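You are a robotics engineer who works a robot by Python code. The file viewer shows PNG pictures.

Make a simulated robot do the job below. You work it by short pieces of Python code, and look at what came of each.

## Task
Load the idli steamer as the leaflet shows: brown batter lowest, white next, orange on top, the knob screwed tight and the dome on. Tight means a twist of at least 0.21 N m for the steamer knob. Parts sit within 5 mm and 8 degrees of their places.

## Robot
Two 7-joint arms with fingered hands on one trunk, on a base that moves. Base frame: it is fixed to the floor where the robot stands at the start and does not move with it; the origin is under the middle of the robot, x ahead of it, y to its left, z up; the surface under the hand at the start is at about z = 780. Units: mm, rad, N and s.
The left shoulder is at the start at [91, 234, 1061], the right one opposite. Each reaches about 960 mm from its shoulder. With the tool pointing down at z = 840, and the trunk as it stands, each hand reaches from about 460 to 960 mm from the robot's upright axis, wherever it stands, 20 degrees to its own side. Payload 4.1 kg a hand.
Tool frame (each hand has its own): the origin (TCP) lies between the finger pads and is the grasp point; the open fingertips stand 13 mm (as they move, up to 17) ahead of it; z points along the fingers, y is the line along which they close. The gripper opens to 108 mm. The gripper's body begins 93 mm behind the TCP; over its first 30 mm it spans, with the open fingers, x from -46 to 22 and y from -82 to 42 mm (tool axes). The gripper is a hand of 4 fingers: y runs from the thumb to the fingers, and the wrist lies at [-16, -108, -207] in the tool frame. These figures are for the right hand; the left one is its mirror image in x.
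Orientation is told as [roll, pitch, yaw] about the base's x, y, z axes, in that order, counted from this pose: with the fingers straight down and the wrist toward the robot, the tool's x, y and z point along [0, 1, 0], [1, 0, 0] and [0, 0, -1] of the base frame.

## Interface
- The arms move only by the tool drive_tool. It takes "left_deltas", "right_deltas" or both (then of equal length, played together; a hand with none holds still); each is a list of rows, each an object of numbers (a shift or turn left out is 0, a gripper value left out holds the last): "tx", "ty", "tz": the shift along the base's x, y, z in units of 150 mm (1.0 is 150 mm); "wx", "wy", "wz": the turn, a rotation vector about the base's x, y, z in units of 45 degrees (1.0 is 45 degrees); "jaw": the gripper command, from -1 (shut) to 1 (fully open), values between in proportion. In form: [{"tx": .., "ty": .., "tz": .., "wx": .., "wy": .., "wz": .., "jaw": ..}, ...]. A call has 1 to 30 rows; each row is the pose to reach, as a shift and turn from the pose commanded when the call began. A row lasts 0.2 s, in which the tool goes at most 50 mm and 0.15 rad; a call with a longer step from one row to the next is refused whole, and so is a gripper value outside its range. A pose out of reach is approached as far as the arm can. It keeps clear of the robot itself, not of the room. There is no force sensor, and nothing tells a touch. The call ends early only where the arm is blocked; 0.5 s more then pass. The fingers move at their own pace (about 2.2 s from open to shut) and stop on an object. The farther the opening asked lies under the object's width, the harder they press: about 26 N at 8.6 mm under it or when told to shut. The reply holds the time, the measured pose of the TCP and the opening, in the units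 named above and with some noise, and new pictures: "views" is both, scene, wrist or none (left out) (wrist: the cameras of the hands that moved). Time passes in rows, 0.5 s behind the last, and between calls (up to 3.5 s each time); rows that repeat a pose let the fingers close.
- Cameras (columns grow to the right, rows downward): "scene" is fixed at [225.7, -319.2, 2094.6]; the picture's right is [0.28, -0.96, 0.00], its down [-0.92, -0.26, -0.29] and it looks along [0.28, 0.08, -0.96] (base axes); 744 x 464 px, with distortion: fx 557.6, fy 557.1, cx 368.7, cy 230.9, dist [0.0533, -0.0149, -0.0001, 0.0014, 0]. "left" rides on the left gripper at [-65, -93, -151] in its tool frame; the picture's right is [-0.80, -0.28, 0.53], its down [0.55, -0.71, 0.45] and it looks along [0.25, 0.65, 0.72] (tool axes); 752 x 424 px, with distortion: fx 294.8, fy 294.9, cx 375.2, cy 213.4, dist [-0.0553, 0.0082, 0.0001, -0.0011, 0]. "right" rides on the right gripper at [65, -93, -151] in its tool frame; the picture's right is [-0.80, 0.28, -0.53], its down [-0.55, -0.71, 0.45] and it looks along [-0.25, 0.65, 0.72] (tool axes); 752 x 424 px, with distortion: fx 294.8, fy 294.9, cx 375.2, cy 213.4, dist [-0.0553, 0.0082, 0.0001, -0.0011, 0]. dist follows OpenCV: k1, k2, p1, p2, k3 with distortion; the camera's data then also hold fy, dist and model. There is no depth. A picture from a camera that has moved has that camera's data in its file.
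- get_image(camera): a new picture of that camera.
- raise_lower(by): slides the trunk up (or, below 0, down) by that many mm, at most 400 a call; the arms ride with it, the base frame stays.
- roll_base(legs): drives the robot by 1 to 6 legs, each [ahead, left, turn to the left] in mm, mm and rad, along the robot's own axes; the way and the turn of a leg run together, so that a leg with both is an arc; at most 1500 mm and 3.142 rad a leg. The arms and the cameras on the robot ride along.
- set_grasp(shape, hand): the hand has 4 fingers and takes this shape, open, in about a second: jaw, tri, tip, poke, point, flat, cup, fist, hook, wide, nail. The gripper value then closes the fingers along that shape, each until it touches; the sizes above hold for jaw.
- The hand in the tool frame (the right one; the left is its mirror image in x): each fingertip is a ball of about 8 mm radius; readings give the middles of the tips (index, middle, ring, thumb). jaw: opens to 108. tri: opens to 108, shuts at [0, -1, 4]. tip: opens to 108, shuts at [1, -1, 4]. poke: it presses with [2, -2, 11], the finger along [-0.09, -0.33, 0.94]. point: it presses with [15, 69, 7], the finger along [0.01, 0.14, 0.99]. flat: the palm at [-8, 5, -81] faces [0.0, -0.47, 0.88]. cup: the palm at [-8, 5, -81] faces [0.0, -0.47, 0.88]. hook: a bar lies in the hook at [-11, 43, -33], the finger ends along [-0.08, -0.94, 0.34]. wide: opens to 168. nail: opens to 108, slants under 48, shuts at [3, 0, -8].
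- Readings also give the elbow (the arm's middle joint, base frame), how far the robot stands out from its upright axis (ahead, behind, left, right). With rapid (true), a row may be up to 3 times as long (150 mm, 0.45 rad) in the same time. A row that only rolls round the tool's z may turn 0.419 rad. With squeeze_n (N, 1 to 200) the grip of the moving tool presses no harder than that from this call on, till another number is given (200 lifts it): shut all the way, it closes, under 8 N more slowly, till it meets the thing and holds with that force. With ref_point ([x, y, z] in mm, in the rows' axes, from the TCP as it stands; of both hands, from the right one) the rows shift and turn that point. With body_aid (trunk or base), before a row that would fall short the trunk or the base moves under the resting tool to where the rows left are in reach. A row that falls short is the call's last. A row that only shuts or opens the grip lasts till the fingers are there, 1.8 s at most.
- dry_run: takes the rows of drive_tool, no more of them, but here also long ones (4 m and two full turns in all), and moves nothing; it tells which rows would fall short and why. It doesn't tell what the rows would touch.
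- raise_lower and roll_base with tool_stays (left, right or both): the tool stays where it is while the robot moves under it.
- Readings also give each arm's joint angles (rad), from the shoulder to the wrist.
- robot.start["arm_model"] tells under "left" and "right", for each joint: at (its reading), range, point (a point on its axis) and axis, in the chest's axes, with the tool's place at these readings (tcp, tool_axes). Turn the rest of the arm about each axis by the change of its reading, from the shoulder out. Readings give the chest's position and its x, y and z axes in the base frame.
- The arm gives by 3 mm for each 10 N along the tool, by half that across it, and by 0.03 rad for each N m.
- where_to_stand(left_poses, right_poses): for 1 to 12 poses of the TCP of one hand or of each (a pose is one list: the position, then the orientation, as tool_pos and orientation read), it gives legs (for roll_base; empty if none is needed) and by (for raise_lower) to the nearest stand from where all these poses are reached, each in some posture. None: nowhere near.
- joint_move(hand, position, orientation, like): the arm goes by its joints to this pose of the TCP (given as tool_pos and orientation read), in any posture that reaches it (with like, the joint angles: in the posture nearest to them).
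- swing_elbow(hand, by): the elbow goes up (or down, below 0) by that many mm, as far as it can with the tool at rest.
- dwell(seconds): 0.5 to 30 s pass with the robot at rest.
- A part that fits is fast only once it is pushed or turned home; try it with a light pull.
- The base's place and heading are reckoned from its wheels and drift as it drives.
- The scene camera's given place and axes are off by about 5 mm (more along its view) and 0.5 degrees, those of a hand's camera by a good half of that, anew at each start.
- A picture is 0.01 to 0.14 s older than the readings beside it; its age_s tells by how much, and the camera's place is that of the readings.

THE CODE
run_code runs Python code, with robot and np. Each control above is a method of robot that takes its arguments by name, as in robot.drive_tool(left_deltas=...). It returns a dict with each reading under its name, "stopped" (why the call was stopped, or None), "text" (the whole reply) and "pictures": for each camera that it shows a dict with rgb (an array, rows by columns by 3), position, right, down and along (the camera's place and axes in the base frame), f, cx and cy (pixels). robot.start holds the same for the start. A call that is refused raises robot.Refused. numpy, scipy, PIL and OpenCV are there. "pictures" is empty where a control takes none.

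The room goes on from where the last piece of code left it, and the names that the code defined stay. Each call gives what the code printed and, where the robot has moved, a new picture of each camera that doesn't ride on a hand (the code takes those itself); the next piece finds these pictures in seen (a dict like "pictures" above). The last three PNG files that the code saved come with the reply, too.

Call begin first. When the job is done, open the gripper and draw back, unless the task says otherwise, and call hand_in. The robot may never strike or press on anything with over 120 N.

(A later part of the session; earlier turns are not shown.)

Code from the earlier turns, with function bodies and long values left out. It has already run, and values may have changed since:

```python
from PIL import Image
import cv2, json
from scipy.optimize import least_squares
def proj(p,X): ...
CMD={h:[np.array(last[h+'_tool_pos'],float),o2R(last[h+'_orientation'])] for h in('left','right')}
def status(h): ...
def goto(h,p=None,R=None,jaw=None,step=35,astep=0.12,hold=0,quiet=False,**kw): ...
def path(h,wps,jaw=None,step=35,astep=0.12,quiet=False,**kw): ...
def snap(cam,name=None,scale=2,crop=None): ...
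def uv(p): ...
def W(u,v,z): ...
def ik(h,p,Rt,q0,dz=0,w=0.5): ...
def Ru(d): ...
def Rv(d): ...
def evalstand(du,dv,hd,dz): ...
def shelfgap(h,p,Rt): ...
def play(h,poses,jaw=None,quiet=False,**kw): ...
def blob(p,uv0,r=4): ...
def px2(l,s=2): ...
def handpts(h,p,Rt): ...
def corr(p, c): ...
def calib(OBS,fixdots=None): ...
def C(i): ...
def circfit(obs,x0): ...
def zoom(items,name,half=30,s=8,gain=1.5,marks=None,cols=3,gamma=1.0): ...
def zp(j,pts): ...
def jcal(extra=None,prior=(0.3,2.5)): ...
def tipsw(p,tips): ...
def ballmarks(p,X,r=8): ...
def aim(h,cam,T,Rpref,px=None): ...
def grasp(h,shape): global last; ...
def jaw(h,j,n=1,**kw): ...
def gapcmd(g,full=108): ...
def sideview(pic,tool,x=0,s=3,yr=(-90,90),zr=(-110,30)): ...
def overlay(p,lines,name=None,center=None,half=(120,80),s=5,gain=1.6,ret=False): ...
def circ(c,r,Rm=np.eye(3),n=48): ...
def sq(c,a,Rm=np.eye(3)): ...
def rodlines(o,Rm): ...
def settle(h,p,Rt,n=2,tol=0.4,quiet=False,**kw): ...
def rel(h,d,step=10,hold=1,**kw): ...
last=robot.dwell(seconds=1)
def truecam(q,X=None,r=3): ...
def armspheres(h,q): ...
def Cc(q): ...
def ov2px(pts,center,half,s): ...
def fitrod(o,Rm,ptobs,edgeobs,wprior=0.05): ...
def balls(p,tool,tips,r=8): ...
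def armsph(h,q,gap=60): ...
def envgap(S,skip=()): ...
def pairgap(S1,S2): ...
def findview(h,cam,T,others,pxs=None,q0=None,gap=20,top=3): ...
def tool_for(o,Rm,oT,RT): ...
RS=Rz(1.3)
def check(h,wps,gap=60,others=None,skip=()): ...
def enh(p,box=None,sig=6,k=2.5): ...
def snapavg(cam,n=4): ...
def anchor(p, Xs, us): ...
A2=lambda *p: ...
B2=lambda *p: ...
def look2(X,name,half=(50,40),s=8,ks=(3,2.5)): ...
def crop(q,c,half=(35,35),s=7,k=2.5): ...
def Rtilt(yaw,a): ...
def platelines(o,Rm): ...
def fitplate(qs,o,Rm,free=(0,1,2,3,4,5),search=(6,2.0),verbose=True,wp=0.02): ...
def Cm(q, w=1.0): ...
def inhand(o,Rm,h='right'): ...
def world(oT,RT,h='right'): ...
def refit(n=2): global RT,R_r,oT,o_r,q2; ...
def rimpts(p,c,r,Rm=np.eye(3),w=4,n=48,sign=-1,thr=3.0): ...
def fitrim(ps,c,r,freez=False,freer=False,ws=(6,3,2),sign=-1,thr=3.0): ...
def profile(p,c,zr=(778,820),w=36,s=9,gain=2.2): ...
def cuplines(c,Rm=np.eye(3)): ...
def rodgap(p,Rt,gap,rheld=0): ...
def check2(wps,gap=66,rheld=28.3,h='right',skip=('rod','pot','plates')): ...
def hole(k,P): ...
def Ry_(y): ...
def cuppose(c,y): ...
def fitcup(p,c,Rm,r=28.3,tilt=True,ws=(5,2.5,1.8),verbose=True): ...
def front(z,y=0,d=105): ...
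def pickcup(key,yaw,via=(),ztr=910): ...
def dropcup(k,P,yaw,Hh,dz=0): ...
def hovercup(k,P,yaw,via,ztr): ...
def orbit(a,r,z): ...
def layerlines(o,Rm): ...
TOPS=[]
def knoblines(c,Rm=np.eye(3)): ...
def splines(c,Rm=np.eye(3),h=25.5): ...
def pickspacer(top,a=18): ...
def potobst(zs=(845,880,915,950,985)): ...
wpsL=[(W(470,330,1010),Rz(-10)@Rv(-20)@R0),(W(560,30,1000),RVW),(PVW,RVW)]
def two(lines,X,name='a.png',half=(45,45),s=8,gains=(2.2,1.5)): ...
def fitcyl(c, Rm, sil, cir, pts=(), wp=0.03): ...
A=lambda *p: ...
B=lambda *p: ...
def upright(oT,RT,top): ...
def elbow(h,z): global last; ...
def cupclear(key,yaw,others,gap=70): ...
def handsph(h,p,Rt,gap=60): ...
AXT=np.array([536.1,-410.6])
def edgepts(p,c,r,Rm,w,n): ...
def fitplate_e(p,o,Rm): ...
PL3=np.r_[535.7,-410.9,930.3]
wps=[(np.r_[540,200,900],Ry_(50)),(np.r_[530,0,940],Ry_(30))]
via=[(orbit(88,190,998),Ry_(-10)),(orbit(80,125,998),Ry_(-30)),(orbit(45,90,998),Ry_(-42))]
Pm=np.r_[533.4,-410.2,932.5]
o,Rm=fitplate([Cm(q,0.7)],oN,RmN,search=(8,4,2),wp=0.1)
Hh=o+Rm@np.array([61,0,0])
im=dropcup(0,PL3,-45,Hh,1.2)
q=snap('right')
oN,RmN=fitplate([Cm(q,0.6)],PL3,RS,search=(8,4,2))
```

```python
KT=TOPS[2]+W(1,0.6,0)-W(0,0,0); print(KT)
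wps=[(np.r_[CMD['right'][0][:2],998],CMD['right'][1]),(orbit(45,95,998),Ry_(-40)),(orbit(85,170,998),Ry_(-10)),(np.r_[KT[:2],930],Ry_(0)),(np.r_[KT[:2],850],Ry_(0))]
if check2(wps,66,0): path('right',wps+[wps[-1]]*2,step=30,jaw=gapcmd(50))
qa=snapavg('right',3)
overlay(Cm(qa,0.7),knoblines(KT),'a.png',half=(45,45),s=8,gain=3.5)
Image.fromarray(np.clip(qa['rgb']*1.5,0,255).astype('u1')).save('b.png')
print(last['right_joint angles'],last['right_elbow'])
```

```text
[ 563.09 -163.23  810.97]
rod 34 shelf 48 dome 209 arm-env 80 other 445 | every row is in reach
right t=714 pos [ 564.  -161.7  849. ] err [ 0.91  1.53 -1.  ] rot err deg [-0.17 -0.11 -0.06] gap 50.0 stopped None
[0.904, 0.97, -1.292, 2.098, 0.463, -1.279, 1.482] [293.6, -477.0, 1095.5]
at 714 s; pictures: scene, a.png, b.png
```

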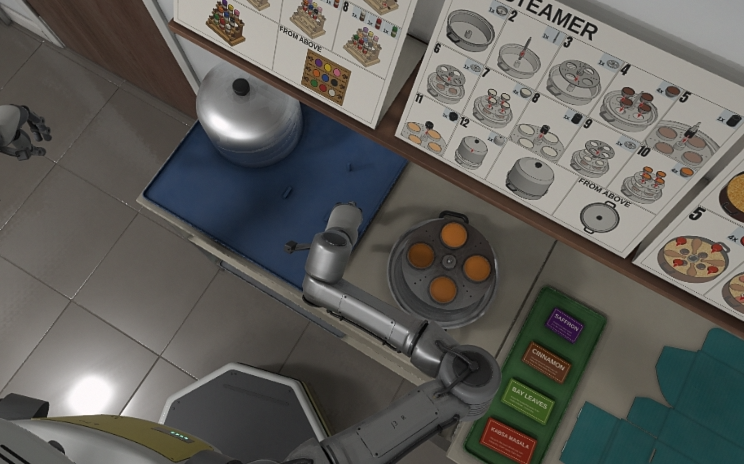

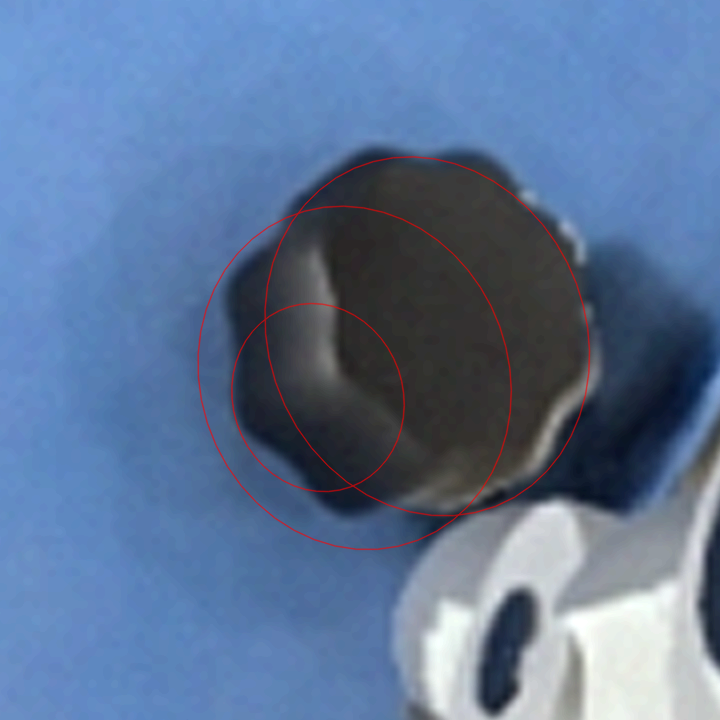

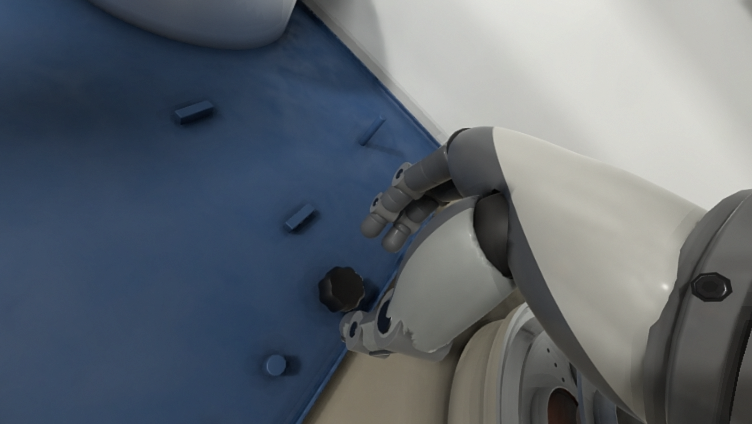

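```python
KQ=[qa]
for yaw,d in ((40,[0,-14,0]),(-40,[-10,-14,0])):
    Rt=Ry_(yaw); p=np.r_[KT[:2],850]+Rt@np.array([-18,-5,0])
    wps=[(p,Rt)]
    if check2(wps,66,0):
        path('right',wps*4,step=25,quiet=True); KQ.append(snapavg('right',3))
ims=[overlay(Cm(q,0.7),knoblines(KT),half=(35,35),s=7,gain=3.5) for q in KQ]
Image.fromarray(np.hstack(ims)).save('a.png')
print(last['right_joint angles'],last['right_elbow'])
```

```text
rod 116 shelf 139 dome 201 arm-env 56 other 477 | every row is in reach
rod 123 shelf 147 dome 200 arm-env 58 other 433 | every row is in reach
[0.876, 0.791, -1.208, 2.068, 0.506, -1.847, 2.018] [311.5, -429.5, 1050.3]
at 720 s; pictures: scene, a.png
```

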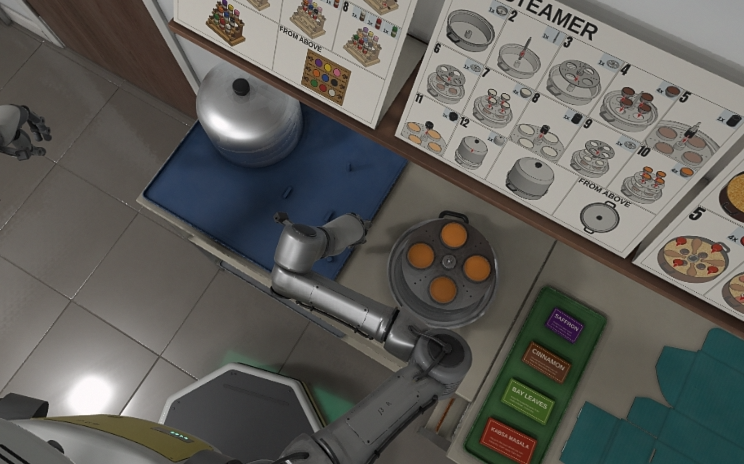

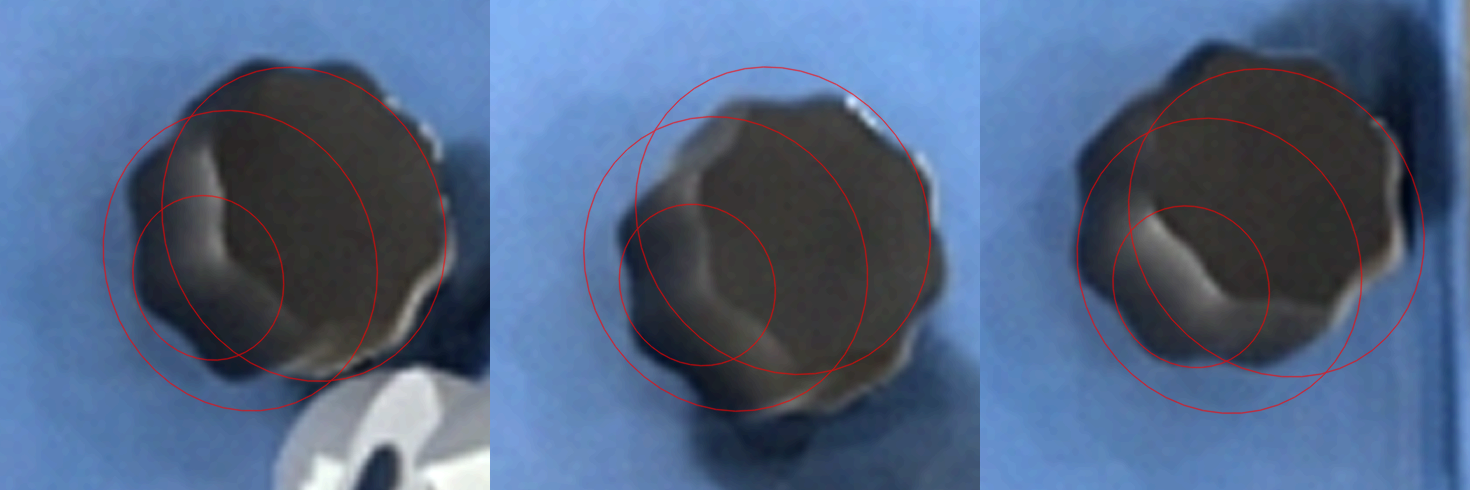

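```python
from scipy.ndimage import map_coordinates
from scipy.spatial import ConvexHull
def kn_ring(c,r0,a,ph,N,n=96,Rm=np.eye(3)):
    t=np.linspace(0,2*np.pi,n+1); r=r0+a*np.cos(N*(t-ph)); return np.array(c)+np.c_[r*np.cos(t),r*np.sin(t),0*t]@Rm.T
def outline(q,c0,rmax=32):
    # radial edge points: the first strong rise in blue going outward
    im=q['rgb'].astype(float); B=im[...,2]; pts=[]
    for t in np.radians(np.arange(0,360,4)):
        rr=np.arange(12,rmax,0.25); X=c0[0]+rr*np.cos(t); Y=c0[1]+rr*np.sin(t)
        b=map_coordinates(B,[Y,X],order=1); r_=map_coordinates(im[...,0],[Y,X],order=1)
        d=b-r_; hi=np.median(d[-12:])
        if hi<24: continue
        lo=np.percentile(b[:len(b)//2],20); top=np.median(b[-12:]); th=(lo+top)/2
        idx=np.where((b[:-1]<th)&(b[1:]>=th)&(d[1:]>10))[0]
        if len(idx)==0: continue
        i=idx[-1]; f=(th-b[i])/(b[i+1]-b[i]); r=rr[i]+0.25*f; pts.append([c0[0]+r*np.cos(t),c0[1]+r*np.sin(t)])
    return np.array(pts)
KC=[Cm(q,0.7) for q in KQ]
c0s=[proj(KC[0],KT-[0,0,6]),proj(KC[1],KT-[0,0,6])+[0,2],proj(KC[2],KT-[0,0,6])+[-2,-5]]
OB=[outline(q,c0) for q,c0 in zip(KQ,c0s)]
def silr(p,c,r0,a,ph,N,h,c0,ang):
    best=np.zeros(len(ang))
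    for dz,dr in ((0,-2.0),(0.6,-0.7),(2,0),(h*0.3,0),(h*0.5,0),(h*0.7,0),(h,0)):
        u=proj(p,kn_ring(c-[0,0,dz],r0+dr,a,ph,N))-c0; t=np.arctan2(u[:,1],u[:,0]); best=np.maximum(best,np.interp(ang,t,np.hypot(*u.T),period=2*np.pi))
    return best
res={}
for N in (6,7,8,9):
    bs=None
    for ph in np.arange(0,1,0.25)*2*np.pi/N:
        def f(x):
            out=[]
            for j,(p,u,c0) in enumerate(zip(KC,OB,c0s)):
                v=u-c0-x[7+2*j:9+2*j]; out.append(silr(p,x[:3],x[3],x[4],x[5],N,x[6],c0,np.arctan2(v[:,1],v[:,0]))-np.hypot(*v.T))
            return np.r_[np.concatenate(out),x[7:]*1.0]
        s=least_squares(f,np.r_[KT,15,1,ph,13,np.zeros(6)],loss='cauchy',f_scale=0.5,diff_step=None)
        if bs is None or s.cost<bs.cost: bs=s
    res[N]=bs; print(N,round(bs.cost,1),bs.x.round(2))
N=min(res,key=lambda k:res[k].cost); x=res[N].x
ims=[]
for p,u in zip(KC,OB):
    L=[kn_ring(x[:3]-[0,0,2],x[3],x[4],x[5],N),kn_ring(x[:3]-[0,0,x[6]],x[3],x[4],x[5],N)]
    c=proj(p,x[:3]-[0,0,6]); im=overlay(p,L,half=(35,35),s=7,gain=3.5,center=c); x0,y0=int(c[0]-35),int(c[1]-35)
    for a in u: cv2.circle(im,(int((a[0]-x0)*7+3),int((a[1]-y0)*7+3)),2,(0,255,0),-1)
    ims.append(im)
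Image.fromarray(np.hstack(ims)).save('a.png')
```

```text
6 9.3 [ 568.1  -165.49  805.78   16.28    0.28    0.98   12.78    0.27   -0.01   -0.2     0.05   -0.08   -0.08]
7 6.7 [ 568.22 -165.2   805.94   15.96   -0.54    0.48   13.1     0.45    0.05   -0.06    0.04   -0.16    0.03]
8 2.5 [ 568.16 -165.24  806.37   15.81   -0.72    0.53   14.75    0.33    0.03   -0.4     0.02   -0.05   -0.18]
9 6.7 [ 568.21 -165.79  806.03   16.31    0.58   -0.45   14.42    0.25    0.11   -0.74   -0.     -0.03   -0.16]
at 720 s; pictures: a.png
```

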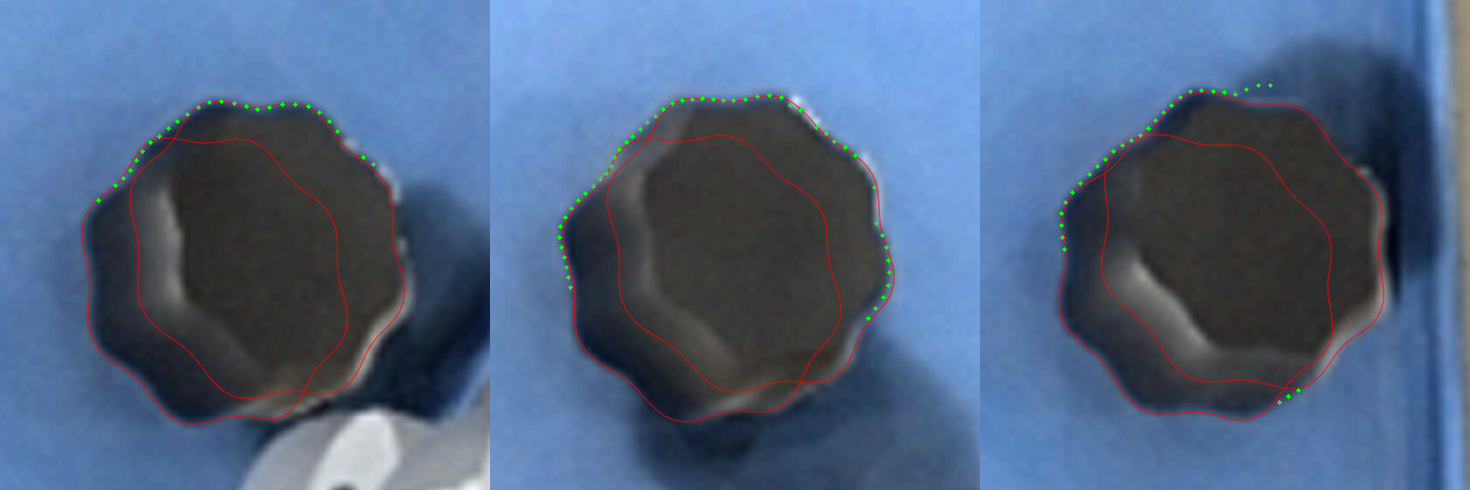

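```python
KX=x.copy(); KT=KX[:3].copy(); KPH=KX[5]
def knl(c,ph,Rm=np.eye(3)):
    z=Rm[:,2]
    return [kn_ring(c-z*2,15.8,-0.72,ph,8,Rm=Rm),kn_ring(c-z*14.75,15.8,-0.72,ph,8,Rm=Rm),circ(c-z*23.5,9,Rm)]
kT=np.array([-0.4,0.5,4.0])
Rt=Ry_(7.9); pk=KT-[0,0,8]-Rt@kT
wps=[(pk+[0,0,45],Rt),(pk+[0,0,20],Rt)]
if check2(wps+[(pk,Rt)],46,0):
    path('right',wps,step=20,jaw=gapcmd(44),quiet=True)
    goto('right',pk,Rt,step=6,hold=2)
q=snapavg('right',3)
overlay(Cm(q,0.7),knl(KT,KPH),'a.png',half=(60,60),s=7,gain=3)
print(last['right_fingertips'])
```

```text
rod 171 shelf 179 dome 208 arm-env 50 other 435 | every row is in reach
right t=724 pos [ 566.5 -164.2  802.6] err [-1.11  0.71  0.23] rot err deg [-0.06  0.05  0.06] gap 44.3 stopped None
[[8.2, 30.3, 3.7], [-8.9, 29.9, 4.1], [-26.6, -7.7, -60.0], [-1.8, -30.3, 3.1]]
at 724 s; pictures: scene, a.png
```

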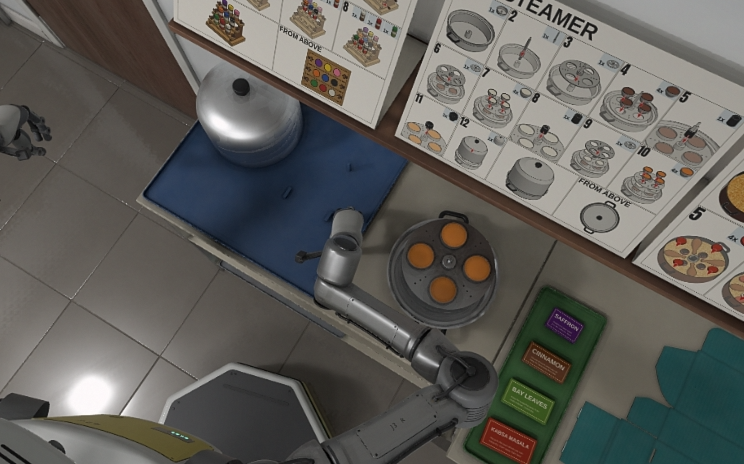

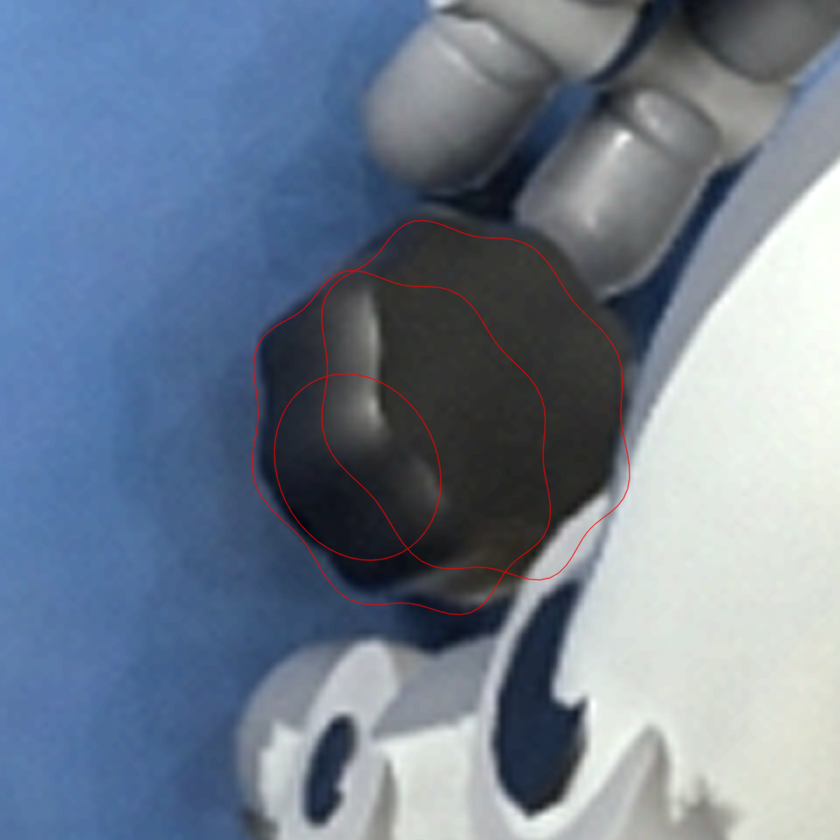

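```python
jaw('right',-1,3,squeeze_n=12)
q0=snapavg('right',2)
rel('right',[0,0,45],step=6,hold=2)
q=snapavg('right',4); print(last['right_finger_gap'],last['right_fingertips'])
koT,kRT=inhand(KT,np.eye(3))
koT=kT+[0,0,-8]
o_=world(koT,np.eye(3))[0]
ims=[overlay(Cm(q0,0),knl(KT,KPH),half=(50,50),s=6,gain=3),overlay(Cm(q,0),knl(o_,KPH),half=(50,50),s=6,gain=3)]
Image.fromarray(np.hstack(ims)).save('a.png')
Image.fromarray(np.clip(q['rgb']*1.5,0,255).astype('u1')).save('b.png')
```

```text
right jaw -1 gap 24.6 [[8.4, 19.4, 4.5], [-8.9, 18.9, 3.6], [-27.3, -7.8, -65.4], [-0.8, -21.3, 3.1]]
right t=728 pos [ 567.8 -164.5  845.8] err [ 0.19  0.41 -1.57] rot err deg [-0.06  0.05 -0.05] gap 26.3 stopped None
26.3 [[9.9, 19.6, 3.6], [-8.9, 18.9, 3.6], [-26.8, -3.9, -71.0], [-1.3, -21.2, 3.7]]
at 728 s; pictures: scene, a.png, b.png
```

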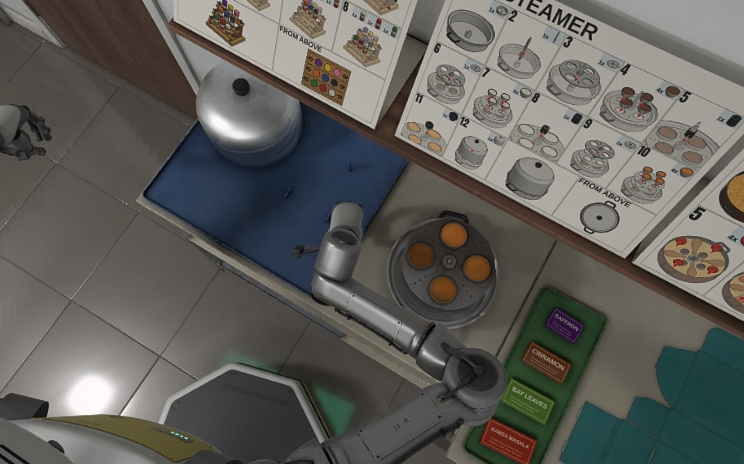

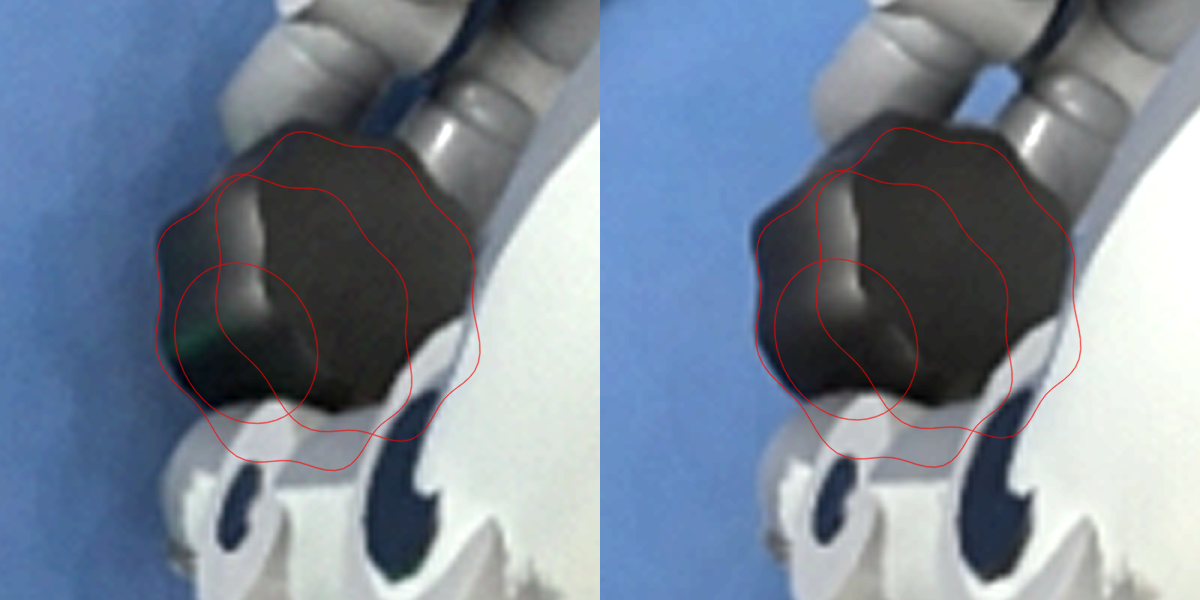

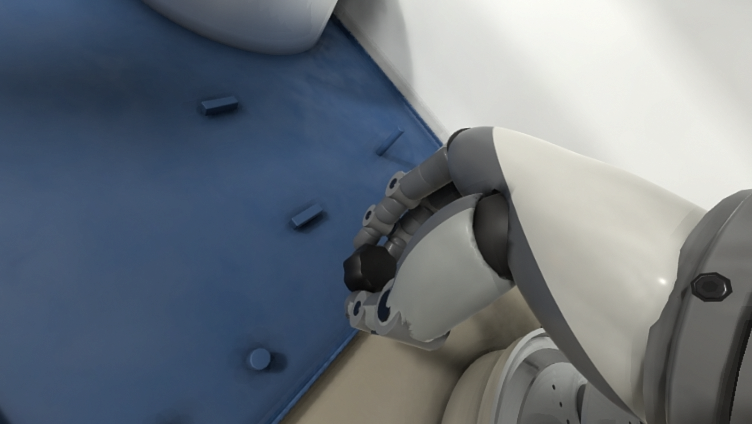

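```python
koT=np.array([-0.2,1.5,-4.0])
def kpose(top,yaw):
    Rt=Ry_(yaw); return np.array(top)-Rt@koT,Rt
ph,Rh=kpose(np.r_[AXT,1000],0)
wps=[(np.r_[CMD['right'][0][:2],930],CMD['right'][1]),(orbit(88,190,1002),Ry_(3)),(np.r_[ph[:2],1002],Rh),(ph,Rh)]
if check2(wps,26,16): path('right',wps,step=30)
print(last['right_joint angles'],last['right_elbow'])
print([ (uv(p).round(),) for p,R in wpsL])
print(check('left',wpsL,20))
```

```text
rod 4 shelf 109 dome 216 arm-env 85 other 462 | every row is in reach
[0.911, 1.004, -1.304, 2.075, 0.492, -1.141, 1.349] [287.6, -486.2, 1101.0]
[(array([ 470.,  330., 1010.]),), (array([ 560.,   30., 1000.]),), (array([ 642., -107.,  985.]),)]
env gap 27 pot, other arm -57 | left hand would fall short: row 3 (row 3: the arm would meet the other arm; short by 50.0 mm and 0.0 rad; the last pose is in reach with the trunk moved by 50.0 mm; with body_aid the robot looks for a place from which the rows are in reach)
(np.float64(27.428601562520846), np.float64(-56.929656695088866))
at 728 s; pictures: scene
```

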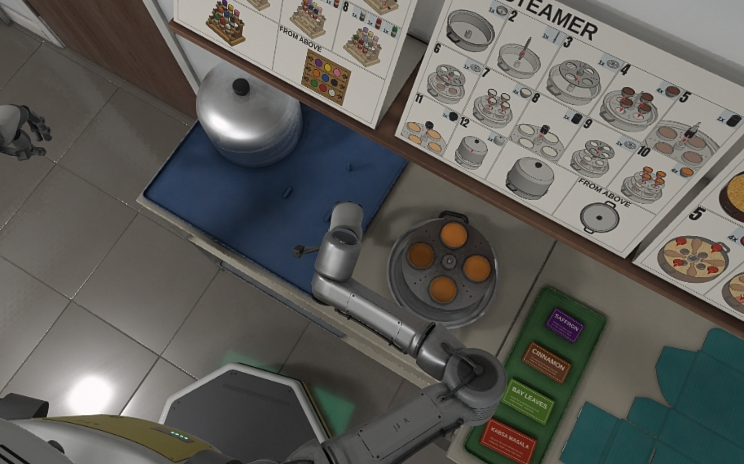

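```python
if check2(wps,26,0): path('right',wps,step=30)
print(last['right_joint angles'],last['right_elbow'])
g=check('left',wpsL,20)
if min(g)>15:
    path('left',wpsL+[wpsL[-1]]*2)
    qL=snapavg('left',3); qR=snapavg('right',3)
    top=world(koT,np.eye(3))[0]; KPH0=KPH-np.radians(7.9)
    L=knl(top,KPH0)+[circ(np.r_[AXT,961],3),circ(np.r_[AXT,945.3],12)]
    Image.fromarray(np.hstack([overlay(Cm(qL,0.7),L,half=(50,60),s=6,gain=2.2),overlay(Cm(qR,0.7),L,half=(60,60),s=6,gain=2.2)])).save('a.png')
    Image.fromarray(qL['rgb']).save('b.png')
```

```text
rod 24 shelf 109 dome 216 arm-env 85 other 462 | every row is in reach
right t=732 pos [ 535.7 -410.9  997.1] err [ 1.1 -0.5  1.1] rot err deg [ 0.    0.17 -0.11] gap 26.1 stopped None
[0.951, 1.682, -1.148, 2.189, 1.019, -0.855, 1.038] [125.2, -583.6, 1269.0]
env gap 27 pot, other arm 108 | every row is in reach
left t=738 pos [ 596.4 -263.2  986.2] err [ 0.34 -1.17  0.95] rot err deg [ 0.07  0.1  -0.  ] gap 15.4 stopped None
at 738 s; pictures: scene, a.png, b.png
```

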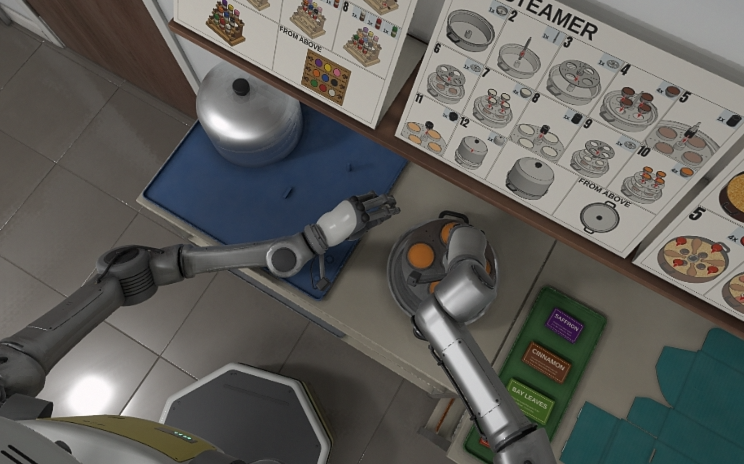

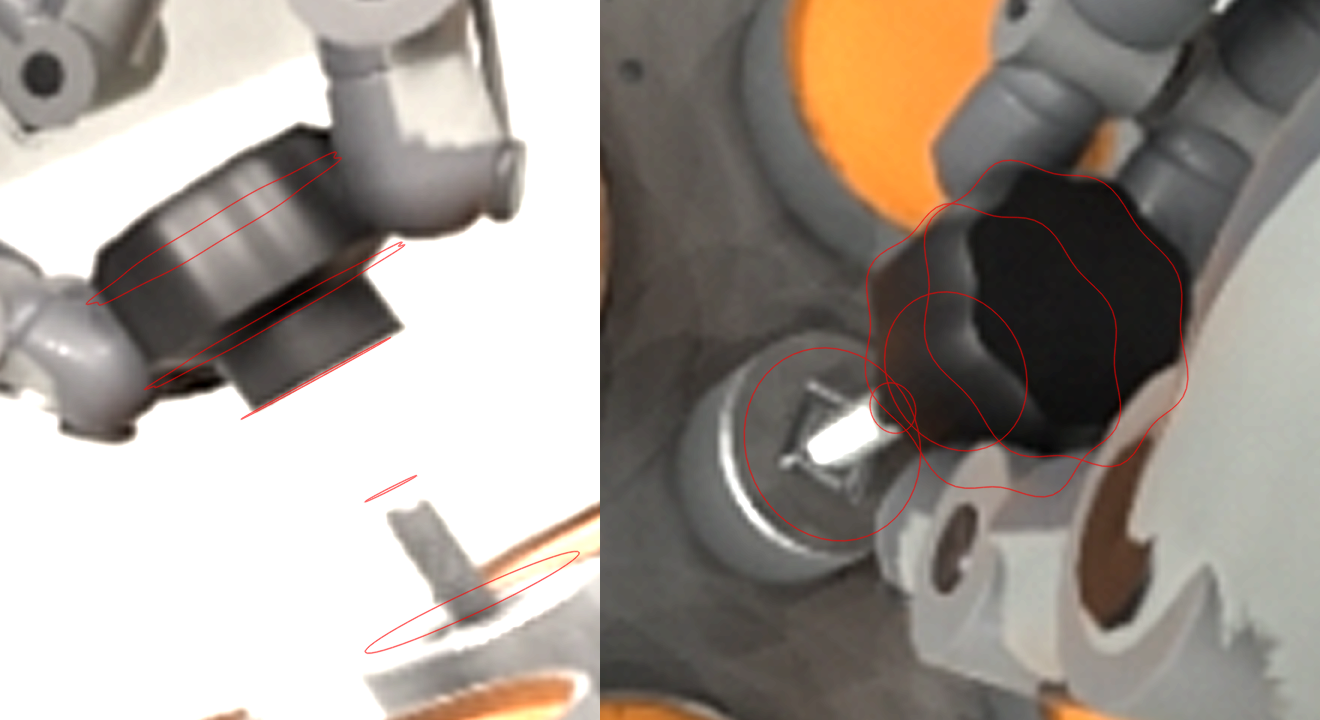

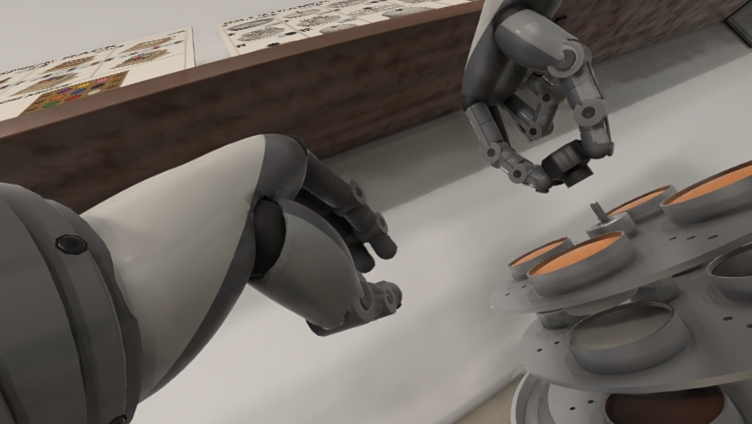

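```python
VW={0:(qL,qR)}
for yaw in (-50,45):
    p,Rt=kpose(np.r_[AXT,1000],yaw)
    if check2([(p,Rt)],26,0):
        goto('right',p,Rt,astep=0.1,hold=3); print(last['right_joint angles'],last['right_elbow'])
        VW[yaw]=(snapavg('left',3),snapavg('right',3))
rows=[]
for yaw,(a,b) in VW.items():
    p,Rt=b['cmd']; top=p+Rt@koT
    L=knl(top,KPH0+np.radians(yaw))+[circ(np.r_[AXT,961],3),circ(np.r_[AXT,945.3],12)]
    rows.append(np.vstack([overlay(Cm(a,1),L,half=(40,50),s=6,gain=1.5,center=(582,185)),overlay(Cm(b,1),L,half=(40,40),s=6,gain=1.8,center=(345,290))]))
Image.fromarray(np.hstack(rows)).save('a.png'); print(list(VW))
```

```text
rod 24 shelf 106 dome 368 arm-env 164 other 85 | every row is in reach
right t=742 pos [ 536.7 -410.1  994.5] err [ 1.41 -0.78 -1.5 ] rot err deg [-0.09 -0.15  0.21] gap 25.2 stopped None
[1.018, 1.461, -1.121, 2.218, 0.904, -1.6, 1.909] [195.5, -567.4, 1223.9]
rod 24 shelf 49 dome 375 arm-env 97 other 89 | every row is in reach
right t=746 pos [ 536.6 -410.5  995.2] err [ 1.7   1.02 -0.8 ] rot err deg [ 0.32 -0.24  0.15] gap 26.0 stopped None
[0.998, 1.651, -1.063, 1.941, 1.909, -0.782, -0.356] [137.7, -583.8, 1265.7]
[0, -50, 45]
at 746 s; pictures: scene, a.png
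```

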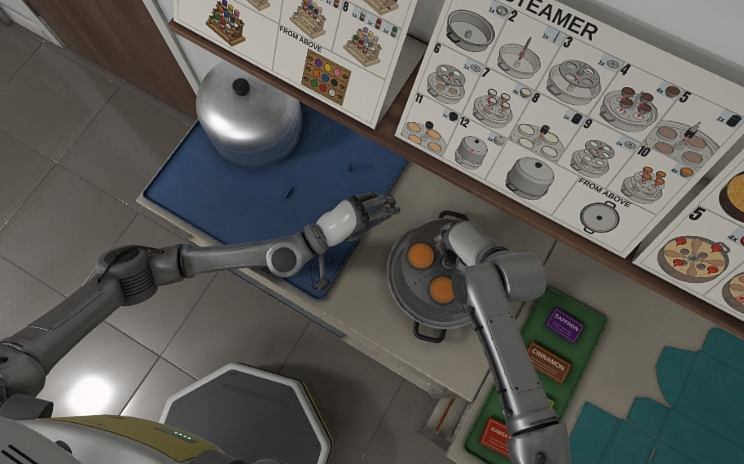

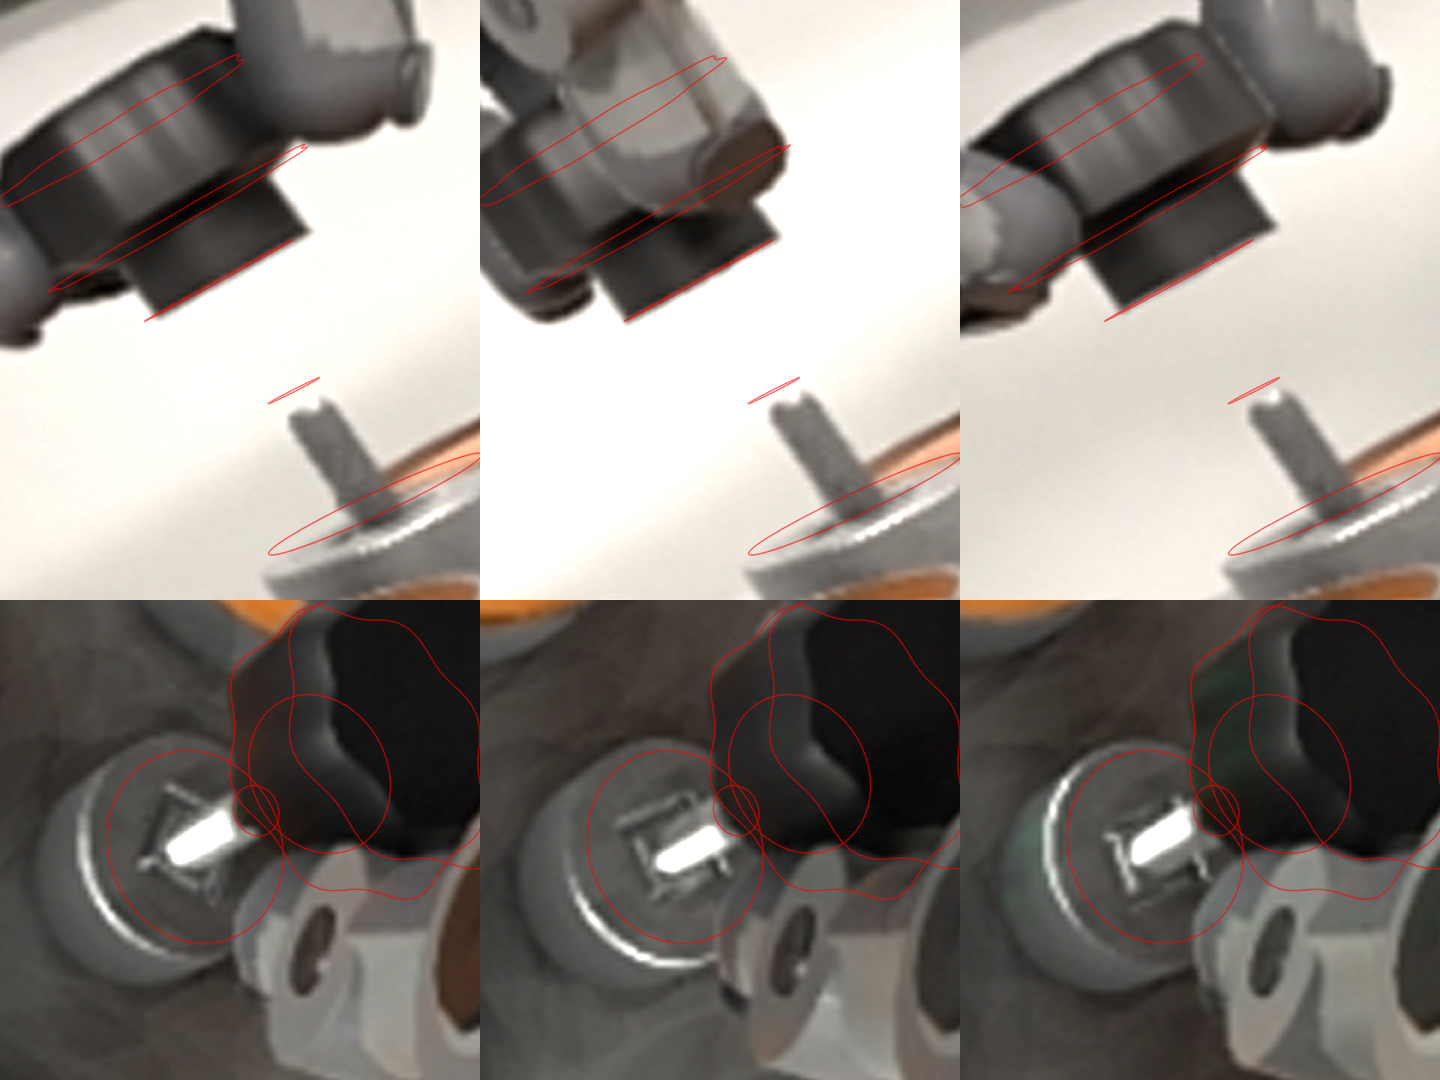

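```python
def rect(p,c=None,sr=(-25,25),zr=(935,1005),s=12,gain=1.4,grid=True):
    c=AXT if c is None else c
    d=np.r_[c-p['position'][:2]]; d/=np.linalg.norm(d); rt=np.array([d[1],-d[0]])
    S,Zz=np.meshgrid(np.arange(sr[0],sr[1],1/s),np.arange(zr[1],zr[0],-1/s))
    X=np.c_[c[0]+S.ravel()*rt[0],c[1]+S.ravel()*rt[1],Zz.ravel()]; u=proj(p,X).astype('f4')
    im=cv2.remap(p['rgb'],u[:,0].reshape(S.shape),u[:,1].reshape(S.shape),cv2.INTER_CUBIC); raw=im.copy()
    im=np.clip(im*float(gain),0,255).astype('u1')
    if grid:
        ov=im.copy()
        for a in (-9,-3,0,3,9): cv2.line(ov,(int((a-sr[0])*s),0),(int((a-sr[0])*s),im.shape[0]),(255,0,0) if a else (0,200,0),1)
        for z in range(int(np.ceil(zr[0]/5)*5),int(zr[1]),5):
            y=int((zr[1]-z)*s); cv2.line(ov,(0,y),(im.shape[1] if z%10==0 else 25,y),(0,120,255),1); cv2.putText(ov,str(z),(28,y-2),0,0.4,(0,60,255),1)
        im=cv2.addWeighted(im,0.45,ov,0.55,0)
    return im,raw,rt
def edges(raw,z,sr=(-25,25),ztop=1005,s=12,w=1.0,lim=13):
    row=raw[int((ztop-z-w)*s):int((ztop-z+w)*s)].astype(float).mean((0,2)); x=sr[0]+np.arange(len(row))/s
    g=np.gradient(cv2.GaussianBlur(row[None],(0,0),3)[0]); m=np.abs(x)<lim
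    a=x[m][np.argmin(g[m]*(x[m]<1))]; b=x[m][np.argmax(g[m]*(x[m]>-1))]; return round((a+b)/2,2),round(b-a,2)
ims=[]
for yaw,(a,b) in VW.items():
    im,raw,rt=rect(Cm(a,1),s=9); ims.append(im)
    print(yaw,rt,'stem',edges(raw,979,s=9),'thread',edges(raw,955,s=9,lim=6),edges(raw,950,s=9,lim=6))
Image.fromarray(np.hstack(ims)).save('a.png')
koT=np.array([0.4,0.1,-6.0])     # top centre in the tool
KAX=AXT+[1.1,-0.8]
def kp(zb,yaw,ax=None):
    ax=KAX if ax is None else ax
    Rt=Ry_(yaw); return np.r_[ax,zb+23.3]-Rt@koT,Rt
p,Rt=kp(966,45); print(p-CMD['right'][0])
goto('right',p,Rt,step=4,hold=3)
a,b=snapavg('left',3),snapavg('right',3)
im,raw,rt=rect(Cm(a,1)); print('stem',edges(raw,966.5),'thread',edges(raw,955,lim=6),edges(raw,950,lim=6))
top=world(koT,np.eye(3))[0]
L=knl(top,KPH0+np.radians(45))+[circ(np.r_[KAX,961],3),circ(np.r_[KAX,945.3],13.5)]
Image.fromarray(np.hstack([im,overlay(Cm(b,1),L,half=(52.5,52.5),s=8,gain=1.8,center=(360,280))])).save('b.png')
```

```text
0 [-0.9  -0.44] stem (np.float64(1.56), np.float64(18.67)) thread (np.float64(0.06), np.float64(5.22)) (np.float64(0.06), np.float64(5.22))
-50 [-0.9  -0.44] stem (np.float64(0.39), np.float64(18.56)) thread (np.float64(0.56), np.float64(5.11)) (np.float64(0.56), np.float64(5.11))
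45 [-0.9  -0.44] stem (np.float64(2.39), np.float64(18.56)) thread (np.float64(0.61), np.float64(5.22)) (np.float64(0.61), np.float64(5.22))
[  2.51  -0.23 -12.7 ]
right t=748 pos [ 538.3 -411.6  982.5] err [ 0.89  0.15 -0.8 ] rot err deg [ 0.32 -0.24  0.15] gap 25.8 stopped None
stem (np.float64(0.25), np.float64(18.5)) thread (np.float64(0.46), np.float64(5.25)) (np.float64(0.5), np.float64(5.17))
at 748 s; pictures: scene, a.png, b.png
```

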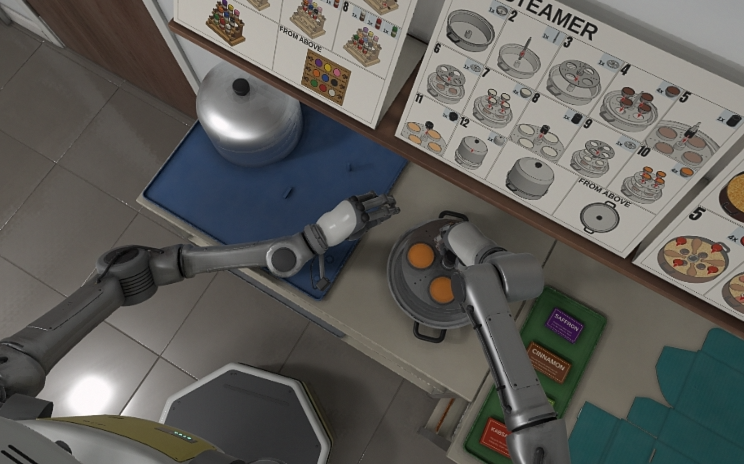

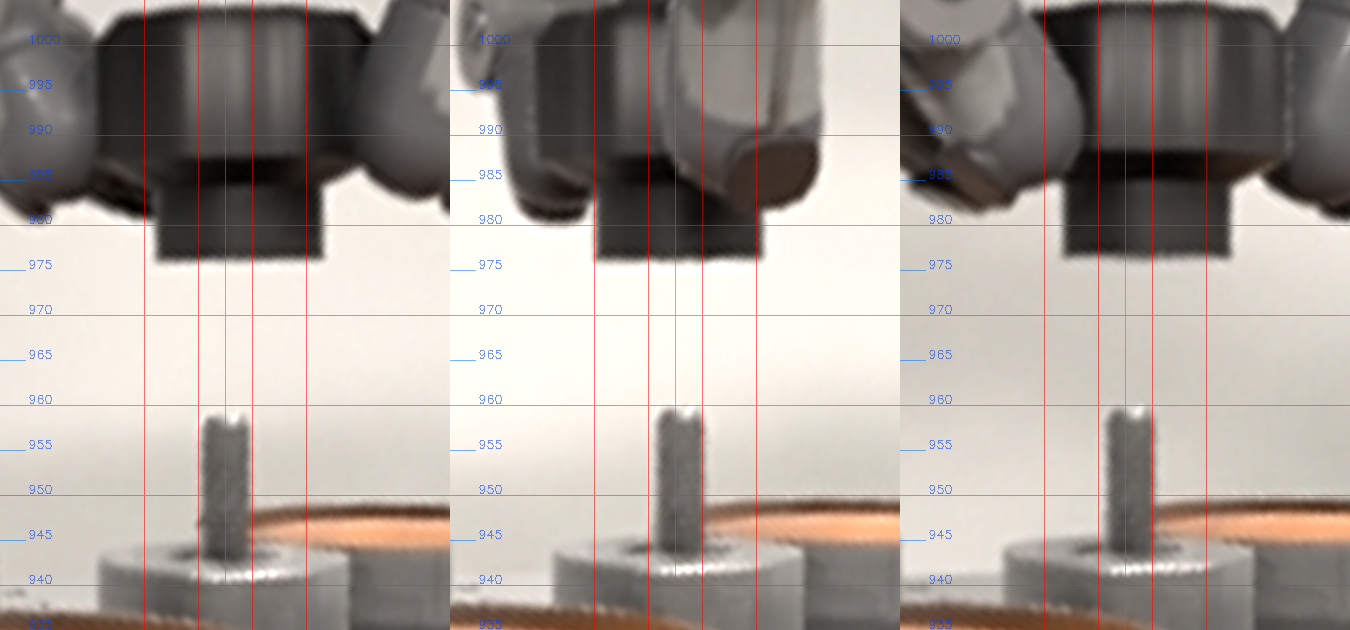

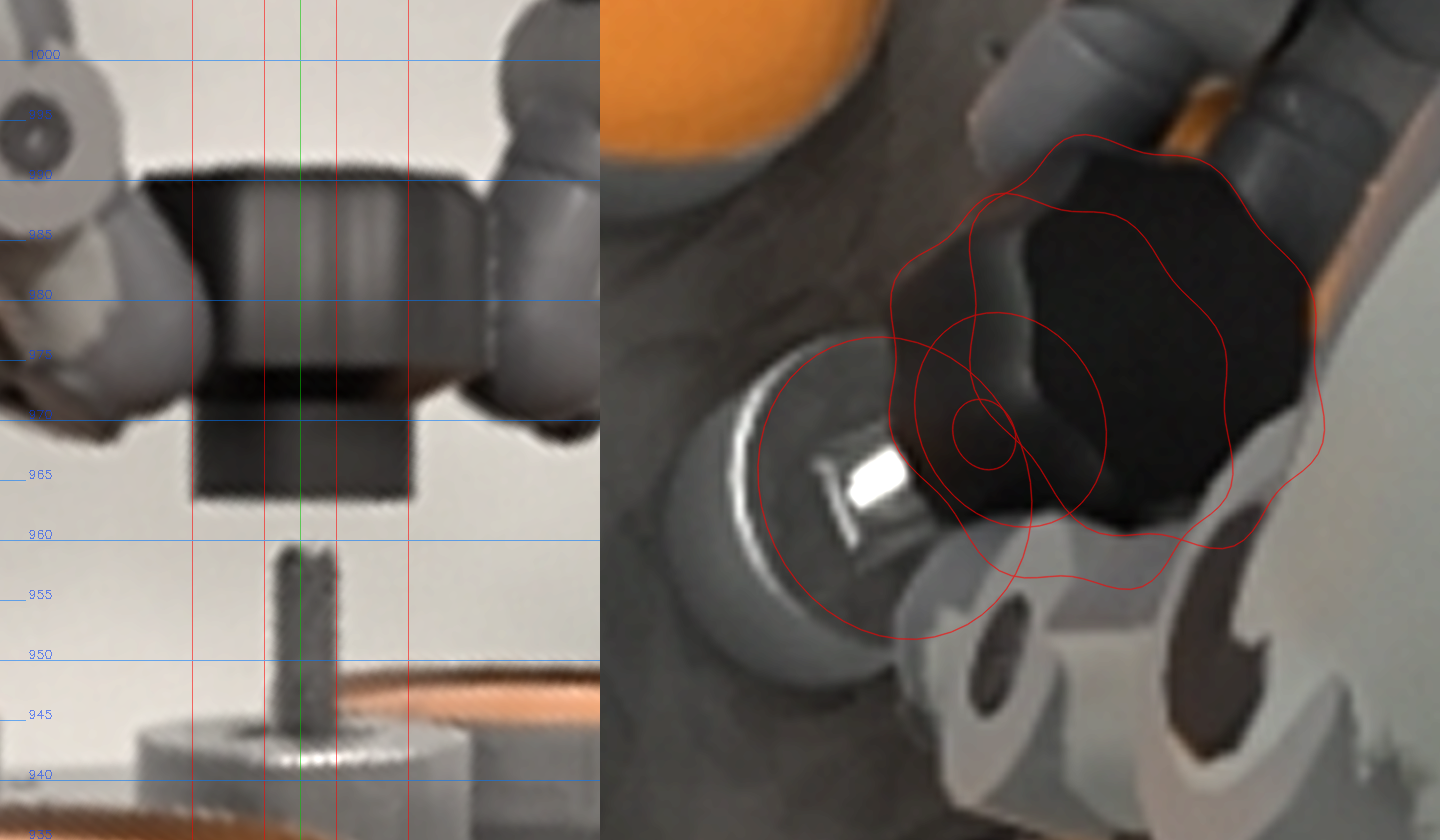

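```python
def zedge(raw,s0,zr,sr=(-25,25),ztop=1005,s=12,w=1.0,sign=1):
    col=raw[:,int((s0-w-sr[0])*s):int((s0+w-sr[0])*s)].astype(float).mean((1,2)); z=ztop-np.arange(len(col))/s
    g=np.gradient(cv2.GaussianBlur(col[None],(0,0),3)[0])*sign; m=(z>zr[0])&(z<zr[1]); return round(float(z[m][np.argmax(g[m])]),2)
def kview(n=2,s=12):
    a=snapavg('left',n); im,raw,rt=rect(Cm(a,1),s=s)
    zt=np.mean([zedge(raw,s0,(966,1000),s=s,sign=-1) for s0 in (-2,2)]); zb=zedge(raw,-6.5,(zt-31,zt-24),s=s)
    return im,raw,zt,zb
ims=[]
for dz in (-2.5,-2,-2):
    rel('right',[0,0,dz],step=1.5,hold=2)
    im,raw,zt,zb=kview(); print('cmd z',CMD['right'][0][2],'top',zt,'bottom',zb,'stem',edges(raw,zb+3),'thread',edges(raw,950,lim=6)); ims.append(im[100:,60:540])
Image.fromarray(np.hstack(ims)).save('a.png')
```

```text
right t=749 pos [ 537.5 -412.1  979.8] err [ 0.09 -0.35 -1.  ] rot err deg [ 0.32 -0.24  0.15] gap 26.0 stopped None
cmd z 980.8 top 988.875 bottom 961.0 stem (np.float64(0.5), np.float64(18.5)) thread (np.float64(0.5), np.float64(5.17))
right t=751 pos [ 536.6 -412.   978.6] err [-0.81 -0.25 -0.2 ] rot err deg [ 0.32 -0.24  0.15] gap 26.0 stopped None
cmd z 978.8 top 986.625 bottom 958.83 stem (np.float64(0.83), np.float64(18.5)) thread (np.float64(0.5), np.float64(5.17))
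right t=752 pos [ 537.7 -411.3  976.7] err [ 0.29  0.45 -0.1 ] rot err deg [ 0.32 -0.24  0.15] gap 25.9 stopped None
cmd z 976.8 top 984.17 bottom 956.42 stem (np.float64(0.17), np.float64(18.5)) thread (np.float64(0.54), np.float64(5.25))
at 752 s; pictures: scene, a.png
```

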